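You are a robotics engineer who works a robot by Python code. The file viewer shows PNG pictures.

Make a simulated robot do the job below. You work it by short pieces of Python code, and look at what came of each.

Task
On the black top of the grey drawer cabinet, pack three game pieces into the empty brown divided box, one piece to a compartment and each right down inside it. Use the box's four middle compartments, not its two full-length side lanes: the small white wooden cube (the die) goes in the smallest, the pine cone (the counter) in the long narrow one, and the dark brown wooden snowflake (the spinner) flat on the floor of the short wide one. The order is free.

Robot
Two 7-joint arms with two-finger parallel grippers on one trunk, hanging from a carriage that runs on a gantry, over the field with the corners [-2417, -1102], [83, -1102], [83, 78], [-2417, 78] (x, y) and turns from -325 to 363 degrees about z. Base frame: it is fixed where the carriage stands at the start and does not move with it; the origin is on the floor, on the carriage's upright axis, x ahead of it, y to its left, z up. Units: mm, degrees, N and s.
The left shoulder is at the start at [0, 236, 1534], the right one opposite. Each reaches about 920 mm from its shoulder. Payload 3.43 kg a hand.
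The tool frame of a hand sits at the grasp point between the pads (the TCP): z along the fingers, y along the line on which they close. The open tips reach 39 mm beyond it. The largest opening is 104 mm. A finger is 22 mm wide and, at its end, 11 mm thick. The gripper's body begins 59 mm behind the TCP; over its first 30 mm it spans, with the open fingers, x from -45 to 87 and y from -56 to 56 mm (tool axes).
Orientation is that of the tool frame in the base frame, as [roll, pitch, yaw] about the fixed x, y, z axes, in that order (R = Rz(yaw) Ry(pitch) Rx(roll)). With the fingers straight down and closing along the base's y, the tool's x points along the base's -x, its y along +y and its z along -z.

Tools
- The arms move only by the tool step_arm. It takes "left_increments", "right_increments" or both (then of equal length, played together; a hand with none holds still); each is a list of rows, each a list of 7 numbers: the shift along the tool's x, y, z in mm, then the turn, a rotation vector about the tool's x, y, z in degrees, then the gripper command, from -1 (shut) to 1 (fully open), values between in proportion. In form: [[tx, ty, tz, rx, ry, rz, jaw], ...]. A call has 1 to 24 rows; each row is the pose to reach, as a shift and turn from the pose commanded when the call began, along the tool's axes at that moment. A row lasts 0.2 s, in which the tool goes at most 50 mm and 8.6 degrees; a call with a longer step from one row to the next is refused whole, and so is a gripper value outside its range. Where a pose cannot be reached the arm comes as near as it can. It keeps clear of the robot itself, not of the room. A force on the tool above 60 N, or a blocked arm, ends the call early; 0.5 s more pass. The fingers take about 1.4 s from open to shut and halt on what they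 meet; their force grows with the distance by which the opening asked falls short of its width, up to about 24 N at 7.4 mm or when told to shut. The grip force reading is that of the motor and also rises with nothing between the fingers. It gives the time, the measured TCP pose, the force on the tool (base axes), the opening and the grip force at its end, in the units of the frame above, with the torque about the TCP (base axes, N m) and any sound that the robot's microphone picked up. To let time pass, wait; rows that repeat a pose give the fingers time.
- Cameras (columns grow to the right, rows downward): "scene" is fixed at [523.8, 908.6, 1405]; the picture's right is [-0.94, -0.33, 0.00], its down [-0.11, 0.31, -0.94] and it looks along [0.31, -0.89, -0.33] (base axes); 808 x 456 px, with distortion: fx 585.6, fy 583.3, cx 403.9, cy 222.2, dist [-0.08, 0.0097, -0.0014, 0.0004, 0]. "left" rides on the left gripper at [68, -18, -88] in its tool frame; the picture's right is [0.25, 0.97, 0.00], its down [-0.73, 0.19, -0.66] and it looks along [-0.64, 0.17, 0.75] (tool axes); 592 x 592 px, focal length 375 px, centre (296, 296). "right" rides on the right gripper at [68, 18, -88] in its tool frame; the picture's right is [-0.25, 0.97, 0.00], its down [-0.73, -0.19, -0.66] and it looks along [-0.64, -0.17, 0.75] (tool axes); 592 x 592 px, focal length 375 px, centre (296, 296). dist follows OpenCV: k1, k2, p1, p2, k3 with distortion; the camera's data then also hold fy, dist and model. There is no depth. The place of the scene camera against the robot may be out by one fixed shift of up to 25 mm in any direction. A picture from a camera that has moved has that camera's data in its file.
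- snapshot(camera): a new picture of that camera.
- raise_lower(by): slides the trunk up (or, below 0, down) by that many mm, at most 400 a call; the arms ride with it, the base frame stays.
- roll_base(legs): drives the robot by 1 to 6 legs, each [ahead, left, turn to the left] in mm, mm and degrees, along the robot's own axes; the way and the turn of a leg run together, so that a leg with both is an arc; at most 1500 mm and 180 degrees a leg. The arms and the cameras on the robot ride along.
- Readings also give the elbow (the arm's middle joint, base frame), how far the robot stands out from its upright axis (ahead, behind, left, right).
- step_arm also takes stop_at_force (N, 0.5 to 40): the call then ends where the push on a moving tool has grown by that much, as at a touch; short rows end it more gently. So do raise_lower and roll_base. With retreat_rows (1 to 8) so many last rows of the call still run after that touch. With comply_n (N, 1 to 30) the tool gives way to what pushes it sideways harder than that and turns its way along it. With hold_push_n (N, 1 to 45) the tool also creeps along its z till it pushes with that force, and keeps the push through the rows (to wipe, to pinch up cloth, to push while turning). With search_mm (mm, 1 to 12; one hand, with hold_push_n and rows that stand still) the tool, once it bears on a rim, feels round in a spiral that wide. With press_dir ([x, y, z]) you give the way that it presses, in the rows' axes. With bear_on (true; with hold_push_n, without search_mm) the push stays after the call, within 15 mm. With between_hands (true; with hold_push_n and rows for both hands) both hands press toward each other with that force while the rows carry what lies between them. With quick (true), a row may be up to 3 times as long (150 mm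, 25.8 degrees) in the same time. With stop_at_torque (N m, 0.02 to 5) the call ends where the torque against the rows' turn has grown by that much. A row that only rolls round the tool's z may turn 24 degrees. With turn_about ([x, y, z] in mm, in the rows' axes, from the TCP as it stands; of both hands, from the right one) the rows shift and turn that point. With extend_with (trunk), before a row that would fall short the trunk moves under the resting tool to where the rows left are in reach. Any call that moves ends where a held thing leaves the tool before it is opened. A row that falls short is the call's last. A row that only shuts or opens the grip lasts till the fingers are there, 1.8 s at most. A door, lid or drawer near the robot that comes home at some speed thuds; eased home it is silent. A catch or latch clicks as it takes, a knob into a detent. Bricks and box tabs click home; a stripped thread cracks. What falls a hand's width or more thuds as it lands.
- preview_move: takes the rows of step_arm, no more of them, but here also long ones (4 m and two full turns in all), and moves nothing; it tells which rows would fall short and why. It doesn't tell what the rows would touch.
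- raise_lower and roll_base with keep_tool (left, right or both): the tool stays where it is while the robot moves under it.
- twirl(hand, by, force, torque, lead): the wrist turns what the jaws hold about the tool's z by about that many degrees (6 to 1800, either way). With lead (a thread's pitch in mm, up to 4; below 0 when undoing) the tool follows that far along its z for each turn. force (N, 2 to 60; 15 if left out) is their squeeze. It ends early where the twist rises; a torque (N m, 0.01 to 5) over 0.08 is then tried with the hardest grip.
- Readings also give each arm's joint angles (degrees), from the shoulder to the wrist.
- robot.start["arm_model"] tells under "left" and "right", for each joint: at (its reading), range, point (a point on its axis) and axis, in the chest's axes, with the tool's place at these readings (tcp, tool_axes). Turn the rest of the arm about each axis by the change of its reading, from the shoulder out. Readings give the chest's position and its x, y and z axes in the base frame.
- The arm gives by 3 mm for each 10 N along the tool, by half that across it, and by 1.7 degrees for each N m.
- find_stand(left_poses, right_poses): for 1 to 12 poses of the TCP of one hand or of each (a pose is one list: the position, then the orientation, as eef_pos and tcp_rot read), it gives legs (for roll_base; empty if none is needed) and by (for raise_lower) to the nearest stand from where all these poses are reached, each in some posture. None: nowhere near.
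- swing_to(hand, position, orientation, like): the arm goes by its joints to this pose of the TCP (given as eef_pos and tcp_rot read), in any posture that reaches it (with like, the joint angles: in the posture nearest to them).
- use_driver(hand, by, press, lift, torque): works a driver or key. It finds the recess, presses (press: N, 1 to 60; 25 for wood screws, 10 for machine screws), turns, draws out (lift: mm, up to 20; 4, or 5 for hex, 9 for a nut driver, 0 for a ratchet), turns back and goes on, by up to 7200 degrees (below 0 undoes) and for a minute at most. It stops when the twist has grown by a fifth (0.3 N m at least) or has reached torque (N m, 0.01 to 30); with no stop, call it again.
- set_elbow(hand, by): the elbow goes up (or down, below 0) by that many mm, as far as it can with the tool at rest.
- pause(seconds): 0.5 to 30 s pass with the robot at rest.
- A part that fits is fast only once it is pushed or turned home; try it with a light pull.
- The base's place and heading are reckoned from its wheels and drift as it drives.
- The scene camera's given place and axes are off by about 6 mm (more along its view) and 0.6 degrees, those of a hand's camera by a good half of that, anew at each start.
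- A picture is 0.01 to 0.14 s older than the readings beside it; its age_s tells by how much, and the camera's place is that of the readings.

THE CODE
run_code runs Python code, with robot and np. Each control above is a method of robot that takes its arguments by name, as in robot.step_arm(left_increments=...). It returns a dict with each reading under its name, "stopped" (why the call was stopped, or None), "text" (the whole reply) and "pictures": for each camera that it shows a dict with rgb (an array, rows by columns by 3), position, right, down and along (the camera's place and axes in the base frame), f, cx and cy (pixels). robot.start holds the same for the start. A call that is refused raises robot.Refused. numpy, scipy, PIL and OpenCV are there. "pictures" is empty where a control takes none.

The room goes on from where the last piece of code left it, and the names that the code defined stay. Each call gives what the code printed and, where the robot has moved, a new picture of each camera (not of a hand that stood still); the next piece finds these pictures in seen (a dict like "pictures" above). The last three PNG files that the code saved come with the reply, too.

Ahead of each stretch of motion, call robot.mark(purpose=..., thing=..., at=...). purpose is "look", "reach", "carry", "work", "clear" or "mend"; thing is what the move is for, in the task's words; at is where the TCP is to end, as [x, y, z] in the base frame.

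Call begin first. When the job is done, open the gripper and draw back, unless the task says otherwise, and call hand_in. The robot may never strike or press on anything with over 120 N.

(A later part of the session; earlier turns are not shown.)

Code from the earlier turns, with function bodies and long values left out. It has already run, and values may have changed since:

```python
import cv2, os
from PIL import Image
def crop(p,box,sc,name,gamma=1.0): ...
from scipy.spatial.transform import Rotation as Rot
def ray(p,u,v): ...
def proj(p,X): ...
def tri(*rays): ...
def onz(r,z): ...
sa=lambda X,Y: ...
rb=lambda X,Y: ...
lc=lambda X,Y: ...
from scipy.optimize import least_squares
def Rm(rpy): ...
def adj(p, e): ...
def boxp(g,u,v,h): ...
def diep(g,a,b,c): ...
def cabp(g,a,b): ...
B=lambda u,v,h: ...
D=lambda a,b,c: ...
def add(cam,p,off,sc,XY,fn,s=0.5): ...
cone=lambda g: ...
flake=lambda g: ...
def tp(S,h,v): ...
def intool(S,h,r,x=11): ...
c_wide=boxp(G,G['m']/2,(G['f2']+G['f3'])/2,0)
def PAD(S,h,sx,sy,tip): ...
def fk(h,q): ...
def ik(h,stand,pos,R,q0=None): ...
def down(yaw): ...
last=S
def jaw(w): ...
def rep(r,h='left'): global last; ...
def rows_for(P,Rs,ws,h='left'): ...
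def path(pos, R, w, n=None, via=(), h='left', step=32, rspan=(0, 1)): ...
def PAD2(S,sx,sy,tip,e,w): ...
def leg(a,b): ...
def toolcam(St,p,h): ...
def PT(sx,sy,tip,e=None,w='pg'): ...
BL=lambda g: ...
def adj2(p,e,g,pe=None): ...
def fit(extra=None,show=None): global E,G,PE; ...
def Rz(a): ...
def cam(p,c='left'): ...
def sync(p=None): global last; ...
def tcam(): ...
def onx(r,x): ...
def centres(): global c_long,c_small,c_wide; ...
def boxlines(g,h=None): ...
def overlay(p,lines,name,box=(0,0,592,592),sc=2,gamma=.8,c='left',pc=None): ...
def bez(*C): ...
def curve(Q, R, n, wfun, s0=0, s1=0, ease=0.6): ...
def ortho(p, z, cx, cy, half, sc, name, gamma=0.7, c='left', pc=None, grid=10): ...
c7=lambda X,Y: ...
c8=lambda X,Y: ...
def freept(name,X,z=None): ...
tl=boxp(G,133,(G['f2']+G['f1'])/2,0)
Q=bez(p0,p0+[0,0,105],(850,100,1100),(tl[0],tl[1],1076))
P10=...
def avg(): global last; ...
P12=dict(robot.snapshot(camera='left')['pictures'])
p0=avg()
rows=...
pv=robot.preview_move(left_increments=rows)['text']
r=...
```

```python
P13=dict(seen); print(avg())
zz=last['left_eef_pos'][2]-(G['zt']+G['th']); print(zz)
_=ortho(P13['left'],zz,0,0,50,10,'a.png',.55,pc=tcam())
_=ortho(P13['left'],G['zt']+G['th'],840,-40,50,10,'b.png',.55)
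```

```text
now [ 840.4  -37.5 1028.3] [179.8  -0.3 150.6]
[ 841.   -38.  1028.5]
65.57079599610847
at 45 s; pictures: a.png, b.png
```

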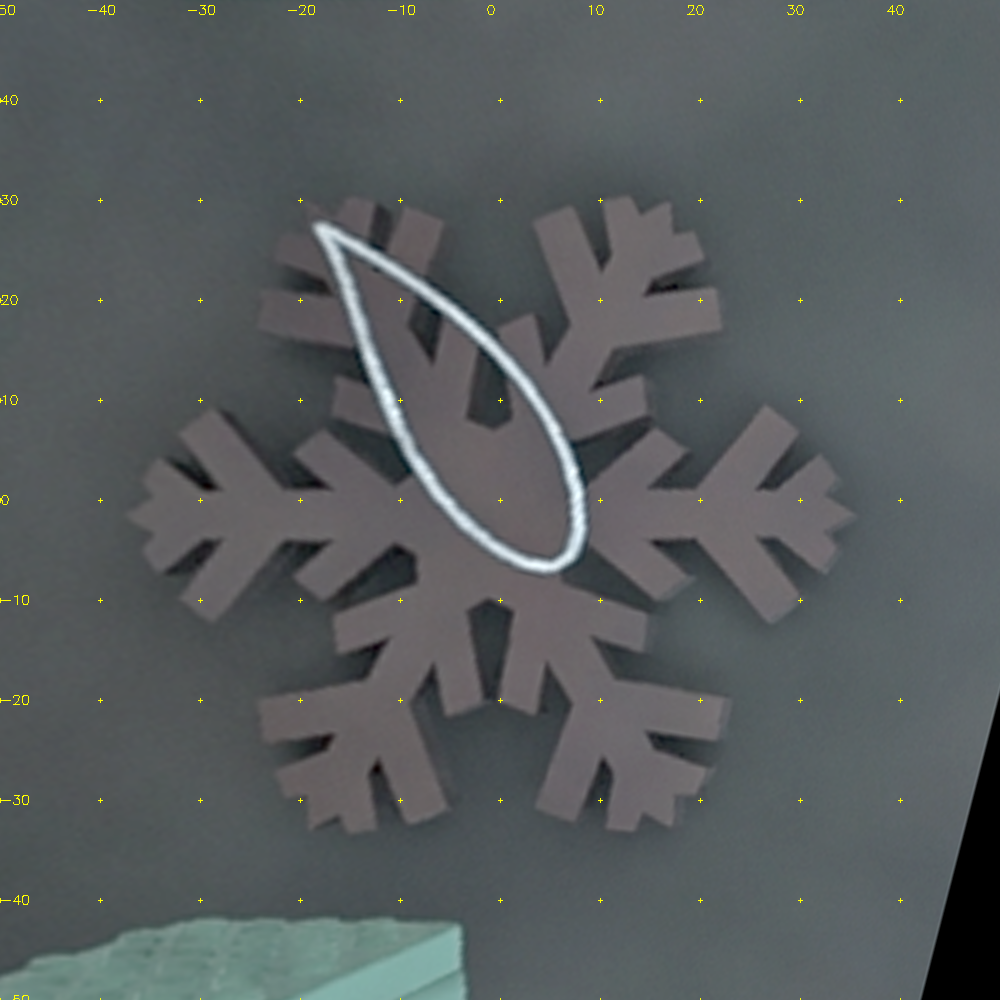

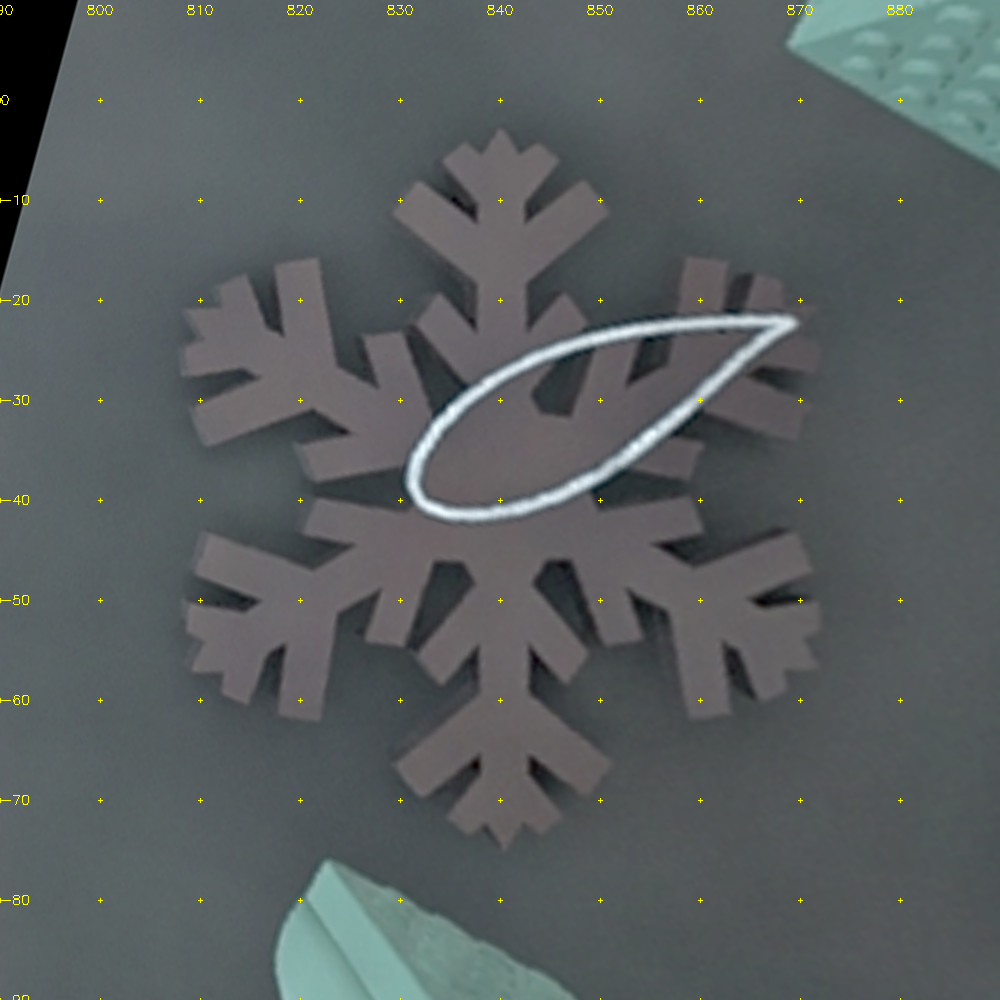

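```python
robot.mark(purpose='reach',thing='dark brown wooden snowflake (the spinner)',at=[840.5,-39,992])
r=rep(robot.step_arm(left_increments=[[-1.1*u,-1.4*u,30.5*u,0,0,0,jaw(70)] for u in (.3,.75,1)]))
if r['stopped'] is None:
    r=rep(robot.step_arm(left_increments=[[0,0,z,0,0,0,jaw(70)] for z in (2,3.5,5,6.2,7.4,8.6,9.8)],stop_at_force=3))
    P14=dict(robot.snapshot(camera='left')['pictures'])
    _=ortho(P14['left'],32.8-3.1,0,0,50,10,'a.png',.55,pc=tcam())
```

```text
t 45.6 stopped None | pos [840.7, -40.9, 998.0] rot [-180.0, -0.3, 150.4] F [-0.1, 0.8, 0.2] w 70.4 g 0.0 
  q [38.0, 25.5, 31.3, 43.9, 135.5, 126.0, 128.1] base [79.2, 66.9, -60.2] chest [81.3, 68.6, 1382.2] []
t 47.3 stopped stopped in row 6 (left hand): the force on the tool changed by as much as was asked; the commanded pose now lies on the row's line, as far along as the tool got | pos [840.3, -42.9, 993.0] rot [-180.0, -0.3, 150.4] F [-0.5, 0.7, 0.3] w 70.4 g 0.0 
  q [37.8, 25.6, 30.6, 43.9, 136.0, 125.2, 128.8] base [79.2, 66.9, -60.2] chest [81.2, 68.6, 1382.2] []
at 47 s; pictures: scene, left, a.png
```

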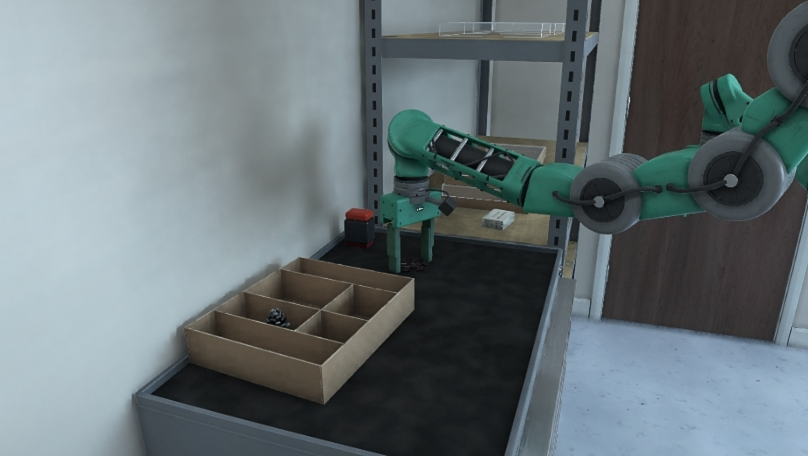

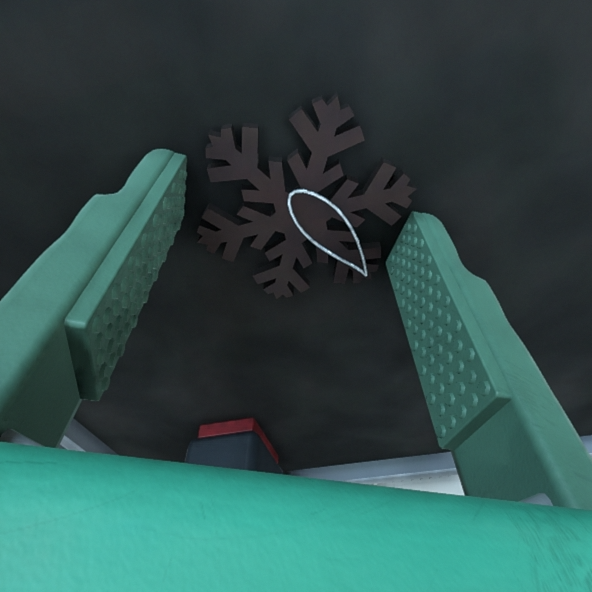

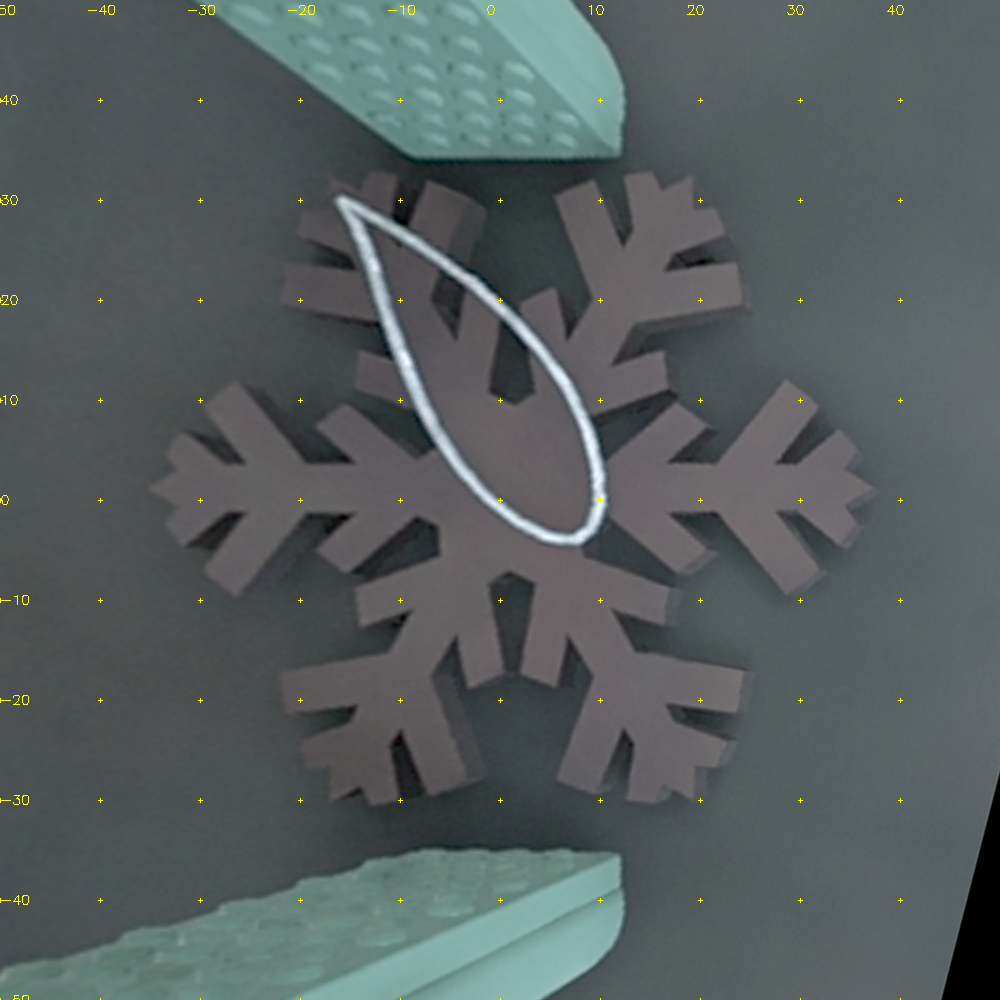

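```python
robot.mark(purpose='reach',thing='dark brown wooden snowflake (the spinner)',at=[840,-41,991])
r=rep(robot.step_arm(left_increments=[[1.0,1.0,0.6,0,0,0,jaw(65)],[1.0,1.0,1.7,0,0,0,jaw(65)],[1.0,1.0,1.7,0,0,0,jaw(55)]]))
print(r['left_wrist_torque'])
P15=dict(robot.snapshot(camera='left')['pictures'])
_=ortho(P15['left'],31.2-3.1,0,0,50,10,'a.png',.55,pc=tcam())
crop(P15['left'],(140,80,460,310),4,'b.png',.55)
```

```text
t 48.5 stopped None | pos [840.6, -40.8, 990.8] rot [-180.0, -0.2, 150.5] F [-0.3, 0.8, 0.8] w 62.8 g 23.7 
  q [38.0, 25.2, 30.7, 44.3, 136.1, 125.1, 128.7] base [79.2, 66.9, -60.2] chest [81.2, 68.6, 1382.2] []
[0.01, 0.0, 0.0]
at 49 s; pictures: scene, left, a.png, b.png
```

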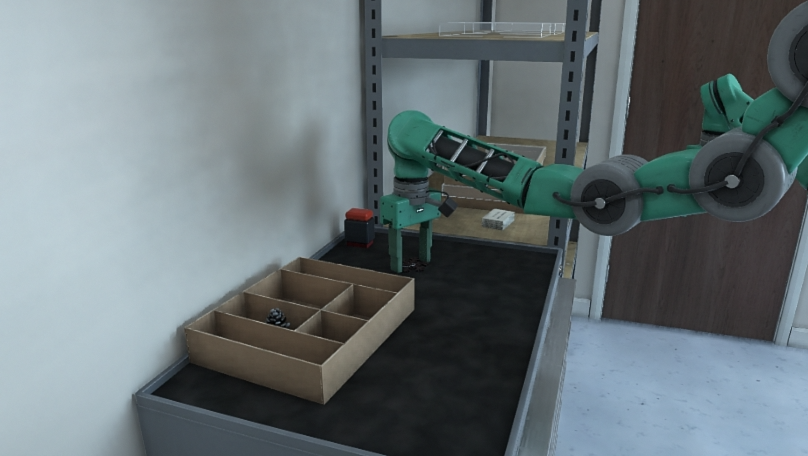

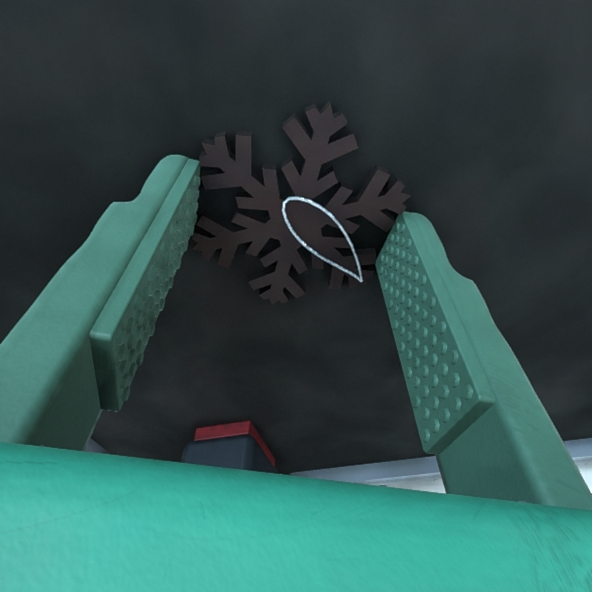

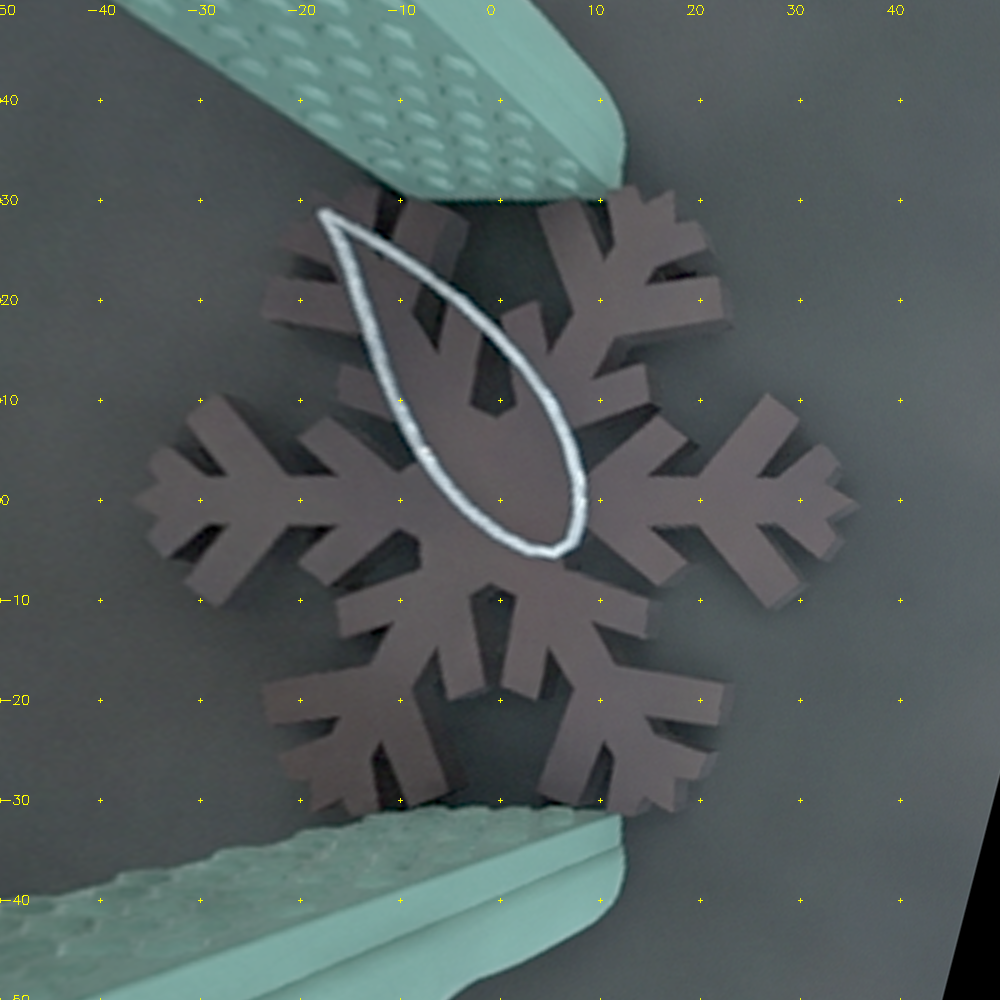

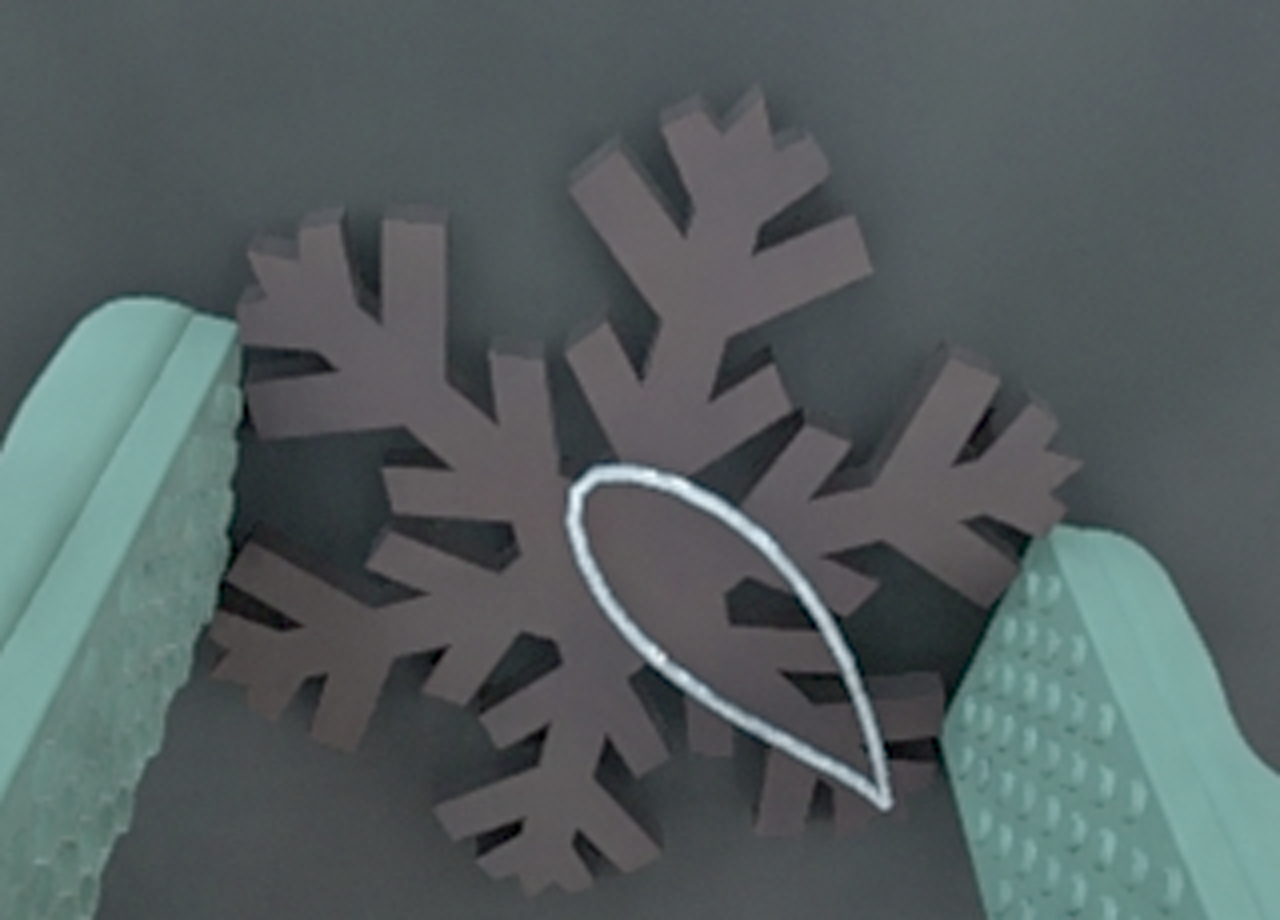

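```python
p0=avg()
Q=bez(p0,p0+[0,0,95],(834,60,1095),(c_wide[0],c_wide[1],1060))
print([ (round(q[1]),round(q[2]-32)) for q in Q[::8]])
rows=curve(Q,down(G['byaw']-35),15,lambda s:55,s0=15,ease=.75)
pv=robot.preview_move(left_increments=rows)['text']; print(pv)
if pv.startswith('every'):
    robot.mark(purpose='carry',thing='dark brown wooden snowflake (the spinner)',at=[float(c_wide[0]),float(c_wide[1]),994])
    r=rep(robot.step_arm(left_increments=rows))
    P16=dict(robot.snapshot(camera='left')['pictures']); overlay(P16['left'],boxlines(G),'a.png',(0,0,592,520),2.5)
```

```text
now [840.2 -37.4 992. ] [180.   -0.  150.5]
[(-39, 959), (-37, 981), (-31, 999), (-22, 1014), (-9, 1026), (8, 1035), (27, 1042), (51, 1045), (77, 1047), (107, 1046), (140, 1043), (176, 1038), (214, 1031)]
max step 29.3 1.0
every row is in reach
t 51.9 stopped None | pos [827.6, 226.4, 1060.2] rot [179.9, -0.2, 139.7] F [0.0, 0.2, -0.7] w 62.8 g 23.6 
  q [64.4, 6.5, 55.7, 47.8, 124.2, 142.3, 79.7] base [79.2, 66.9, -60.2] chest [80.1, 69.9, 1384.0] []
at 52 s; pictures: scene, left, a.png
```

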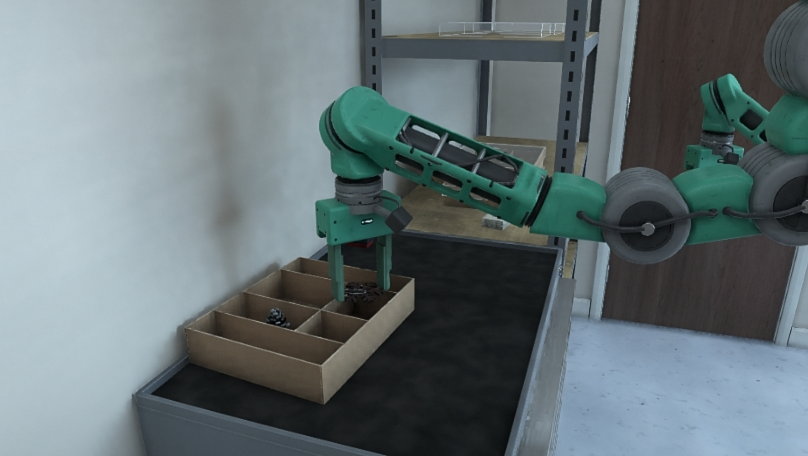

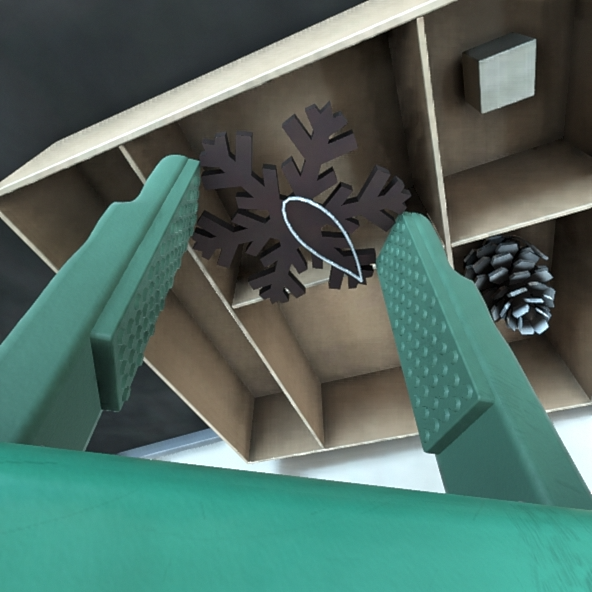

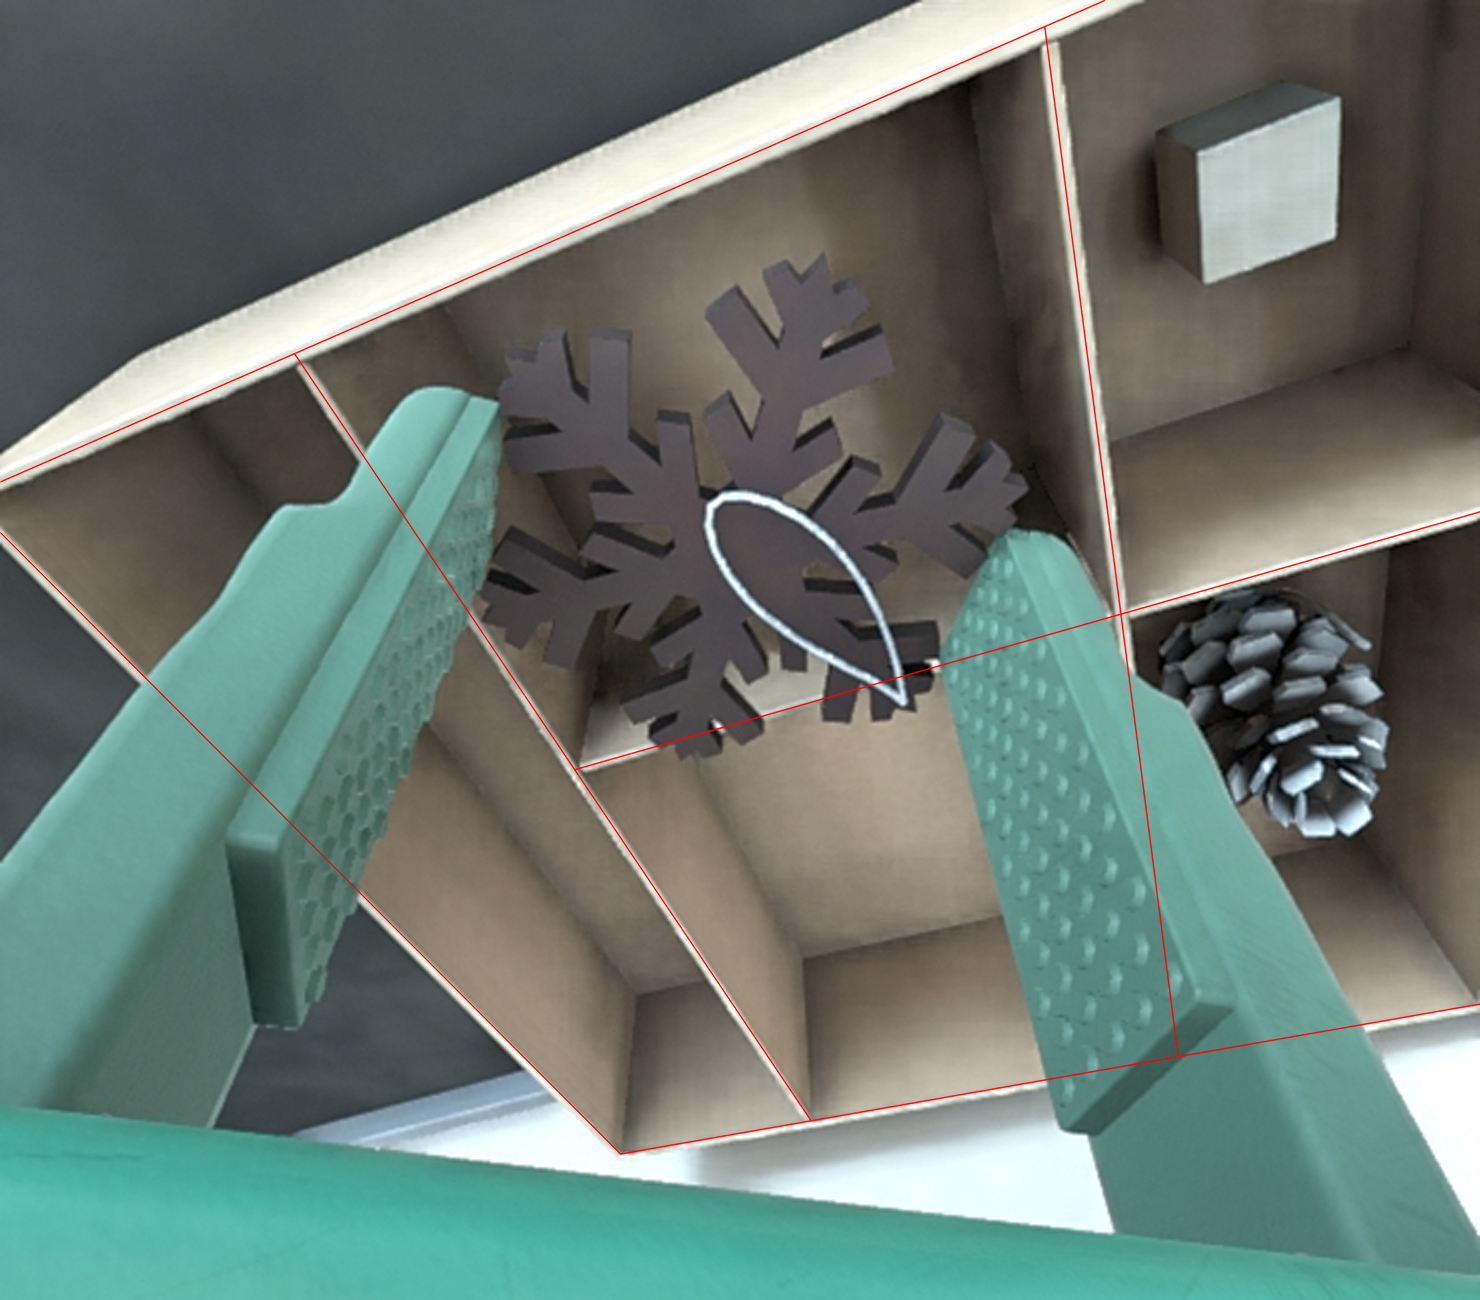

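```python
print(avg())
tc=tcam()
def rimfit(pts,zr):
    # pts: pixel, box (u,v,h); box level in tool frame up to a small tilt
    def T(x,P):
        d=np.array(P,float)-[G['m']/2+.3,(G['f2']+G['f3'])/2,G['H']]
        R=Rot.from_rotvec(np.radians([x[4],x[5],0])).as_matrix()@down(x[3]).T
        return R@d+x[:3]
    def res(x): return np.r_[np.concatenate([(proj(tc,T(x,P))[0]-uv)/.8 for uv,P in pts]),(x[2]-zr)/1.0,x[4:]/.25]
    s=least_squares(res,[0,0,zr,-35,0,0]); print('centre in tool',np.round(s.x,2).tolist(),s.fun); return s.x
g=G; Hd=g['H']-.6
pts=[((299,363),(1.2,g['f3'],Hd)),((1049,43),(1.2,g['f2'],Hd)),((577,772),(g['m'],g['f3'],Hd)),((1124,614),(g['m'],g['f2'],Hd)),((809,1120),(g['W'],g['f3'],g['H'])),((621,1155),(g['W'],0,g['H'])),
     ((803,958),(g['W']-1,g['f3']+.8,3.2)),((1409,347),(g['m']-.8,g['f1']-.8,3.2))]
x16=rimfit([(np.array(a_)/2.5,b_) for a_,b_ in pts],last['left_eef_pos'][2]-G['zt']-G['H'])
def showrim(p,z,name,off=(0,0),L=92.6):
    im=ortho(p,z,0,0,70,8,None,.8,pc=tc); f=lambda x,y:(int((x+off[0]+70)*8),int((70-y-off[1])*8))
    cv2.rectangle(im,f(-10.5,L/2),f(10.5,-L/2),(255,0,0),1)
    cv2.polylines(im,[np.array([f(-.5+36.2*np.cos(t),36.2*np.sin(t)) for t in np.radians(np.arange(0,360,60))])],True,(255,255,0),1)
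    Image.fromarray(im).save(name)
showrim(P16['left'],x16[2]+.6,'a.png',x16[:2])
```

```text
now [ 827.7  228.7 1060. ] [179.9  -0.2 139.8]
[ 827.6  227.6 1060.1]
centre in tool [-0.71, 1.27, 44.35, -34.86, 0.24, -0.09] [ 1.4  0.3  0.1  0.2 -1.  -0.9 -1.5  0.8  0.5  1.  -0.9  0.2 -0.3 -0.3
  1.  -1.7 -0.7  1.  -0.4]
at 52 s; pictures: a.png
```

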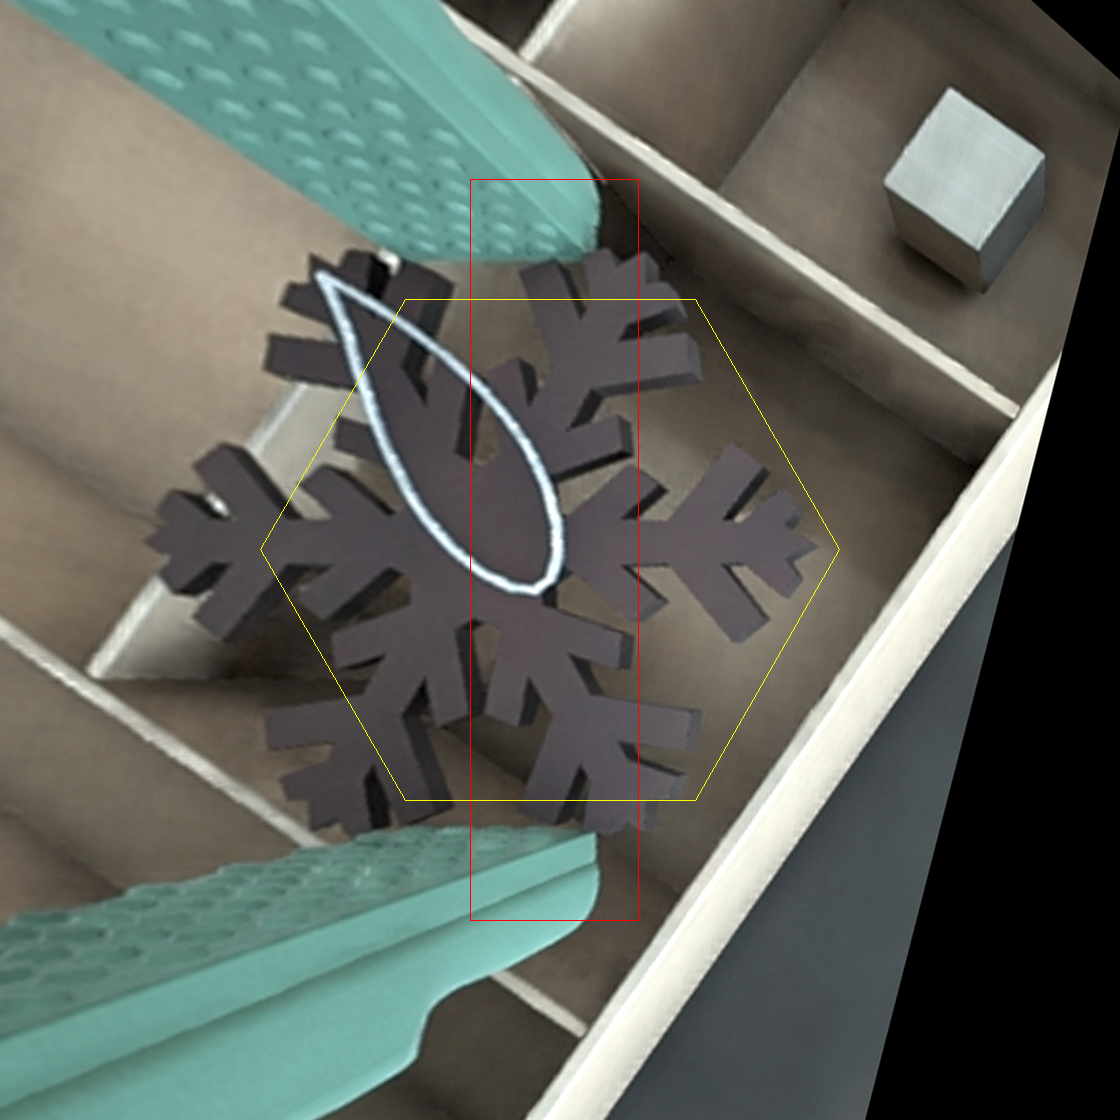

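```python
robot.mark(purpose='carry',thing='dark brown wooden snowflake (the spinner)',at=[float(c_wide[0]),float(c_wide[1]),994])
r=rep(robot.step_arm(left_increments=[[-.8,1.25,z,0,0,0,jaw(55)] for z in (6,17,28,35)]))
P17=dict(robot.snapshot(camera='left')['pictures'])
showrim(P17['left'],x16[2]+.6-35,'a.png'); crop(P17['left'],(0,0,592,520),2.5,'b.png',.8)
```

```text
t 53.1 stopped None | pos [828.9, 230.7, 1025.8] rot [179.9, -0.2, 139.7] F [0.0, 0.7, 0.4] w 62.8 g 23.6 
  q [64.7, 6.6, 50.3, 49.9, 128.7, 136.1, 83.9] base [79.2, 66.9, -60.2] chest [80.2, 69.8, 1384.0] []
at 53 s; pictures: scene, left, a.png, b.png
```

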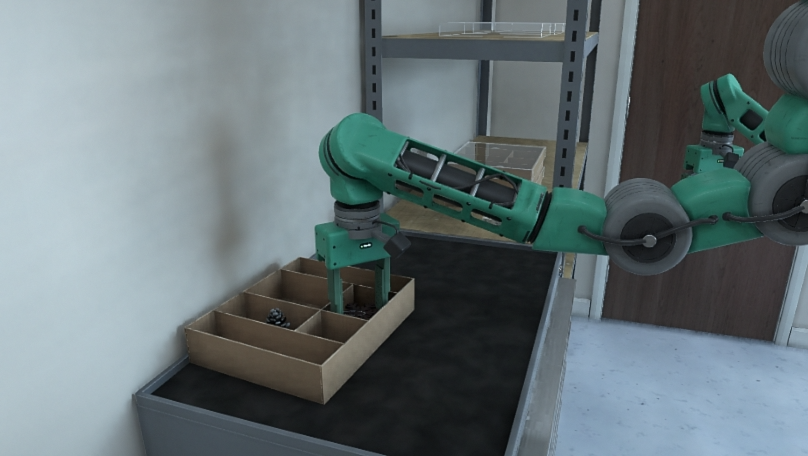

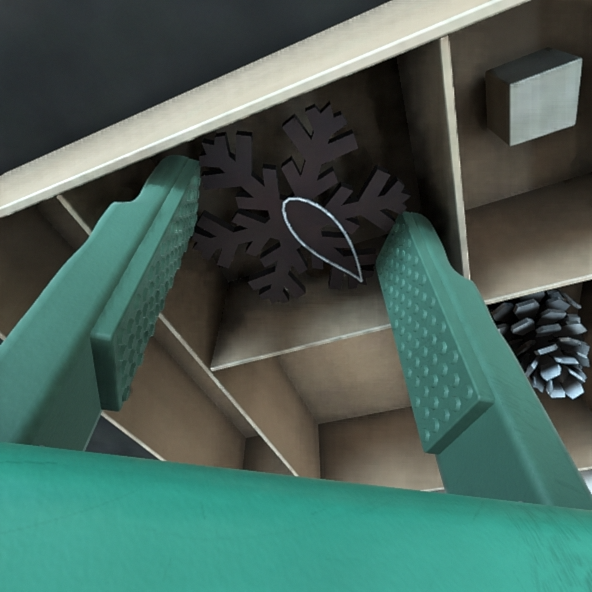

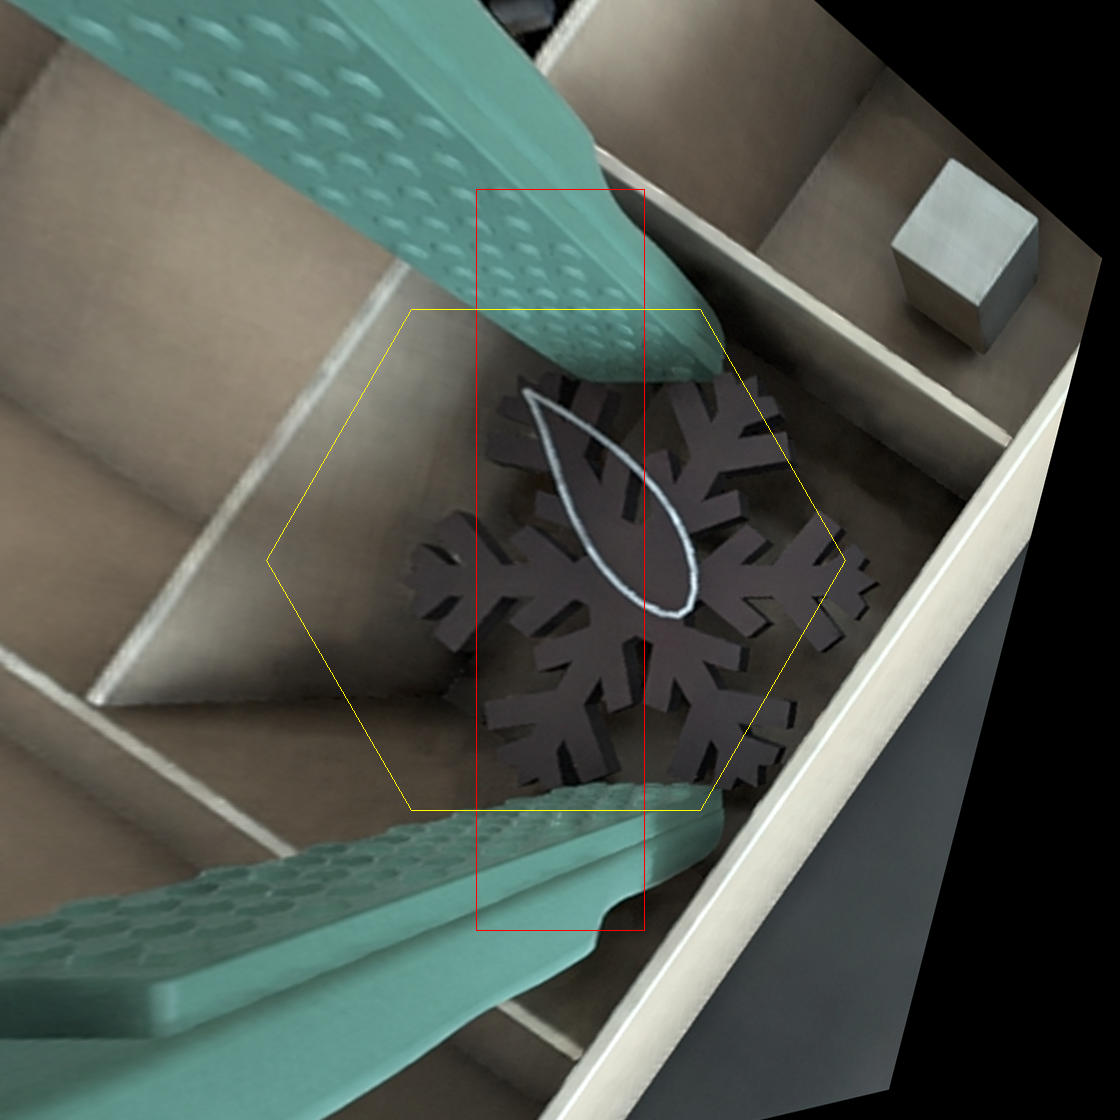

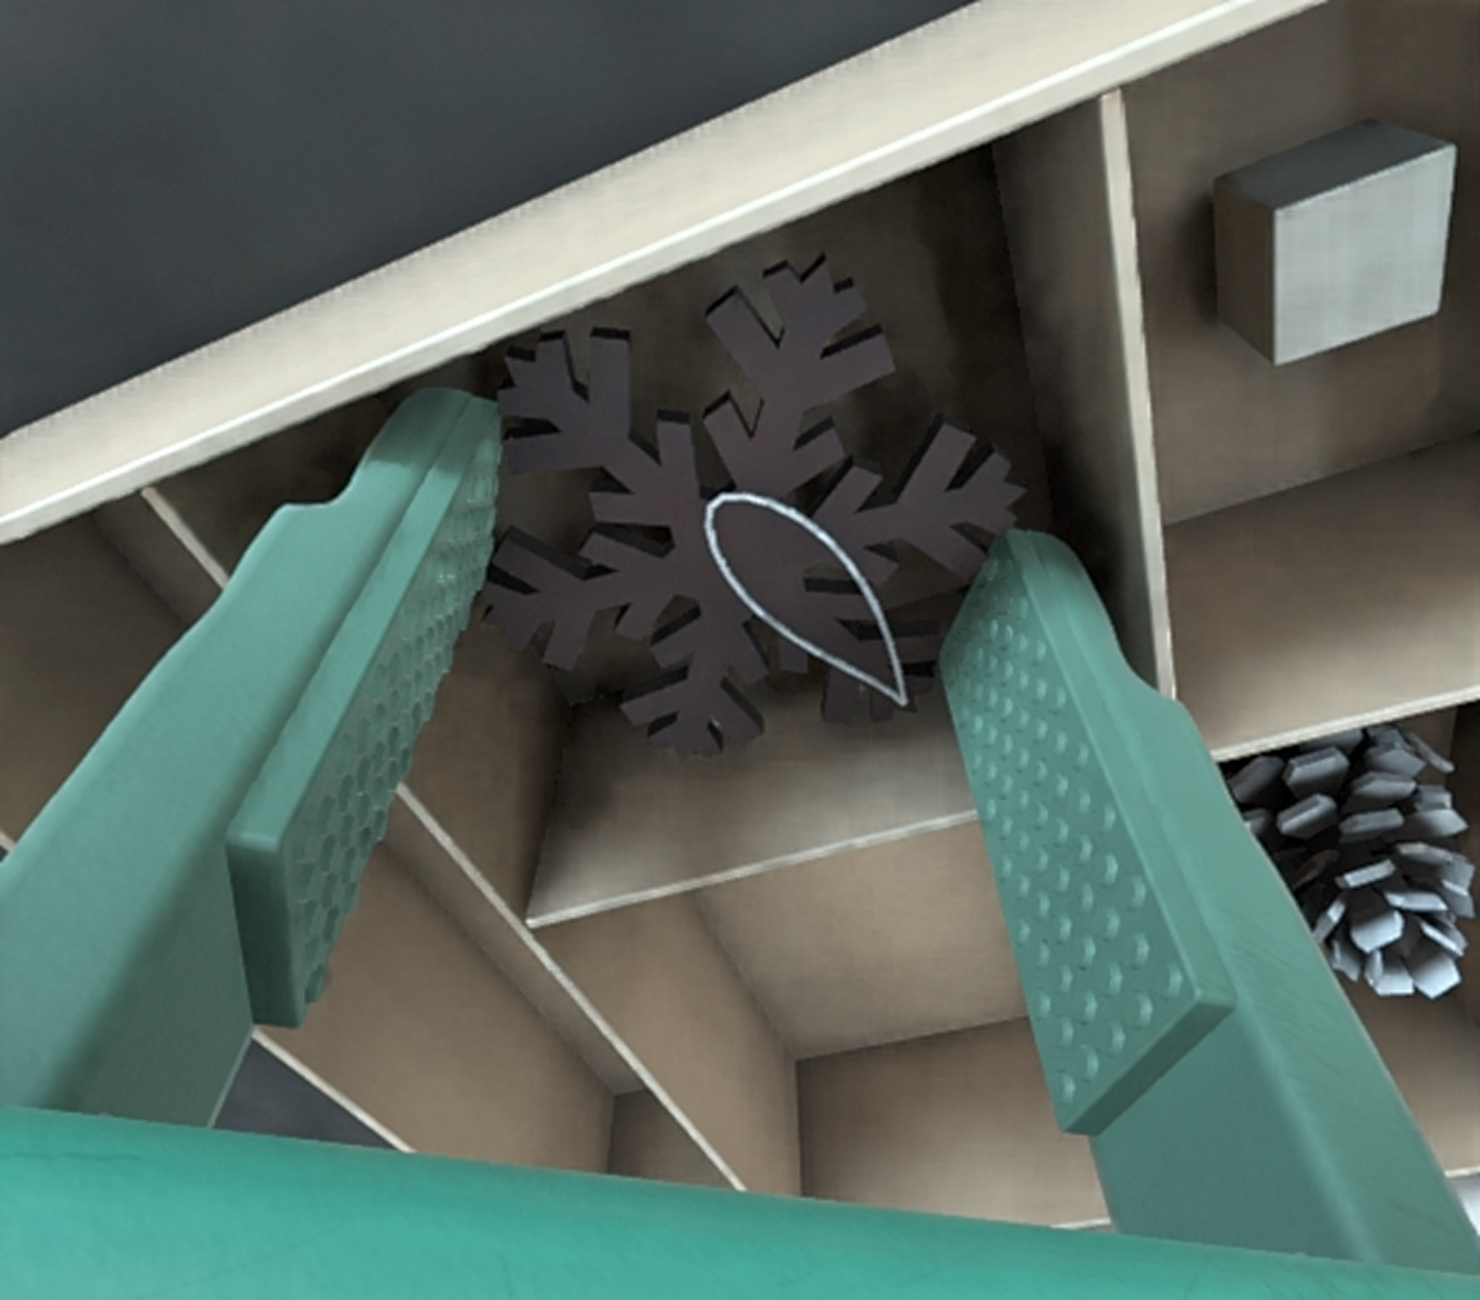

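```python
print(avg())
pts=[((145,490),(1.2,g['f3'],Hd)),((1110,95),(1.2,g['f2'],Hd)),((526,926),(g['m'],g['f3'],Hd)),((797,1060),(g['W']-1,g['f3']+.8,3.2))]
x17=rimfit([(np.array(a_)/2.5,b_) for a_,b_ in pts],x16[2]-34.5)
# wall centre lines in the tool frame, along the box's axes
def walls(W,z,yaw):
    R=down(yaw)
    for k,pp in W.items(): print(k,[np.round((R@onz(ray(tc,X/2.5,Y/2.5),z))[:2],1).tolist() for X,Y in pp])
walls({'f3':[(147,493),(220,580),(403,792),(526,926)],'f2':[(1111,100),(1140,400),(1167,690)],'m':[(545,921),(970,816),(1220,756)],'front inner':[(300,430),(700,257),(1050,117)]},x17[2]+.6,x17[3])
```

```text
now [ 827.9  233.2 1025.8] [179.8  -0.  139.7]
[ 828.4  232.  1025.8]
centre in tool [-1.86, -2.01, 9.97, -35.01, 0.05, 0.05] [ 1.1  0.3  0.1 -0.5 -2.   0.7  0.4 -0.5  0.1  0.2  0.2]
f3 [[-37.1, -50.1], [-26.3, -50.2], [8.0, -50.1], [38.6, -49.0]]
f2 [[-36.9, 44.4], [-11.9, 44.4], [24.9, 44.3]]
m [[38.5, -45.8], [38.1, 18.3], [38.2, 49.8]]
front inner [[-37.1, -31.3], [-37.8, 10.5], [-37.4, 39.8]]
at 53 s; pictures: none, as the robot has not moved
```

```python
robot.mark(purpose='carry',thing='dark brown wooden snowflake (the spinner)',at=[float(c_wide[0]),float(c_wide[1]),994])
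r=rep(robot.step_arm(left_increments=[[-1.6,-2.1,z,0,0,0,jaw(55)] for z in (2,5.5,9.5,14,18.5,22.5,26,28,29.5,31,32.3,33.5,34.7)],stop_at_force=2.5))
P18=dict(robot.snapshot(camera='left')['pictures']); print(r['left_wrist_torque'])
crop(P18['left'],(0,0,592,520),2.5,'b.png',.6)
```

```text
t 56.1 stopped stopped in row 13 (left hand): the force on the tool changed by as much as was asked; the commanded pose now lies on the row's line, as far along as the tool got | pos [830.2, 226.7, 994.9] rot [180.0, -0.2, 139.7] F [0.3, 0.4, 0.7] w 62.8 g 23.5 
  q [64.3, 7.3, 45.7, 50.6, 132.4, 130.7, 88.1] base [79.2, 66.9, -60.2] chest [80.2, 69.8, 1384.0] []
[-0.03, -0.01, 0.01]
at 56 s; pictures: scene, left, b.png
```

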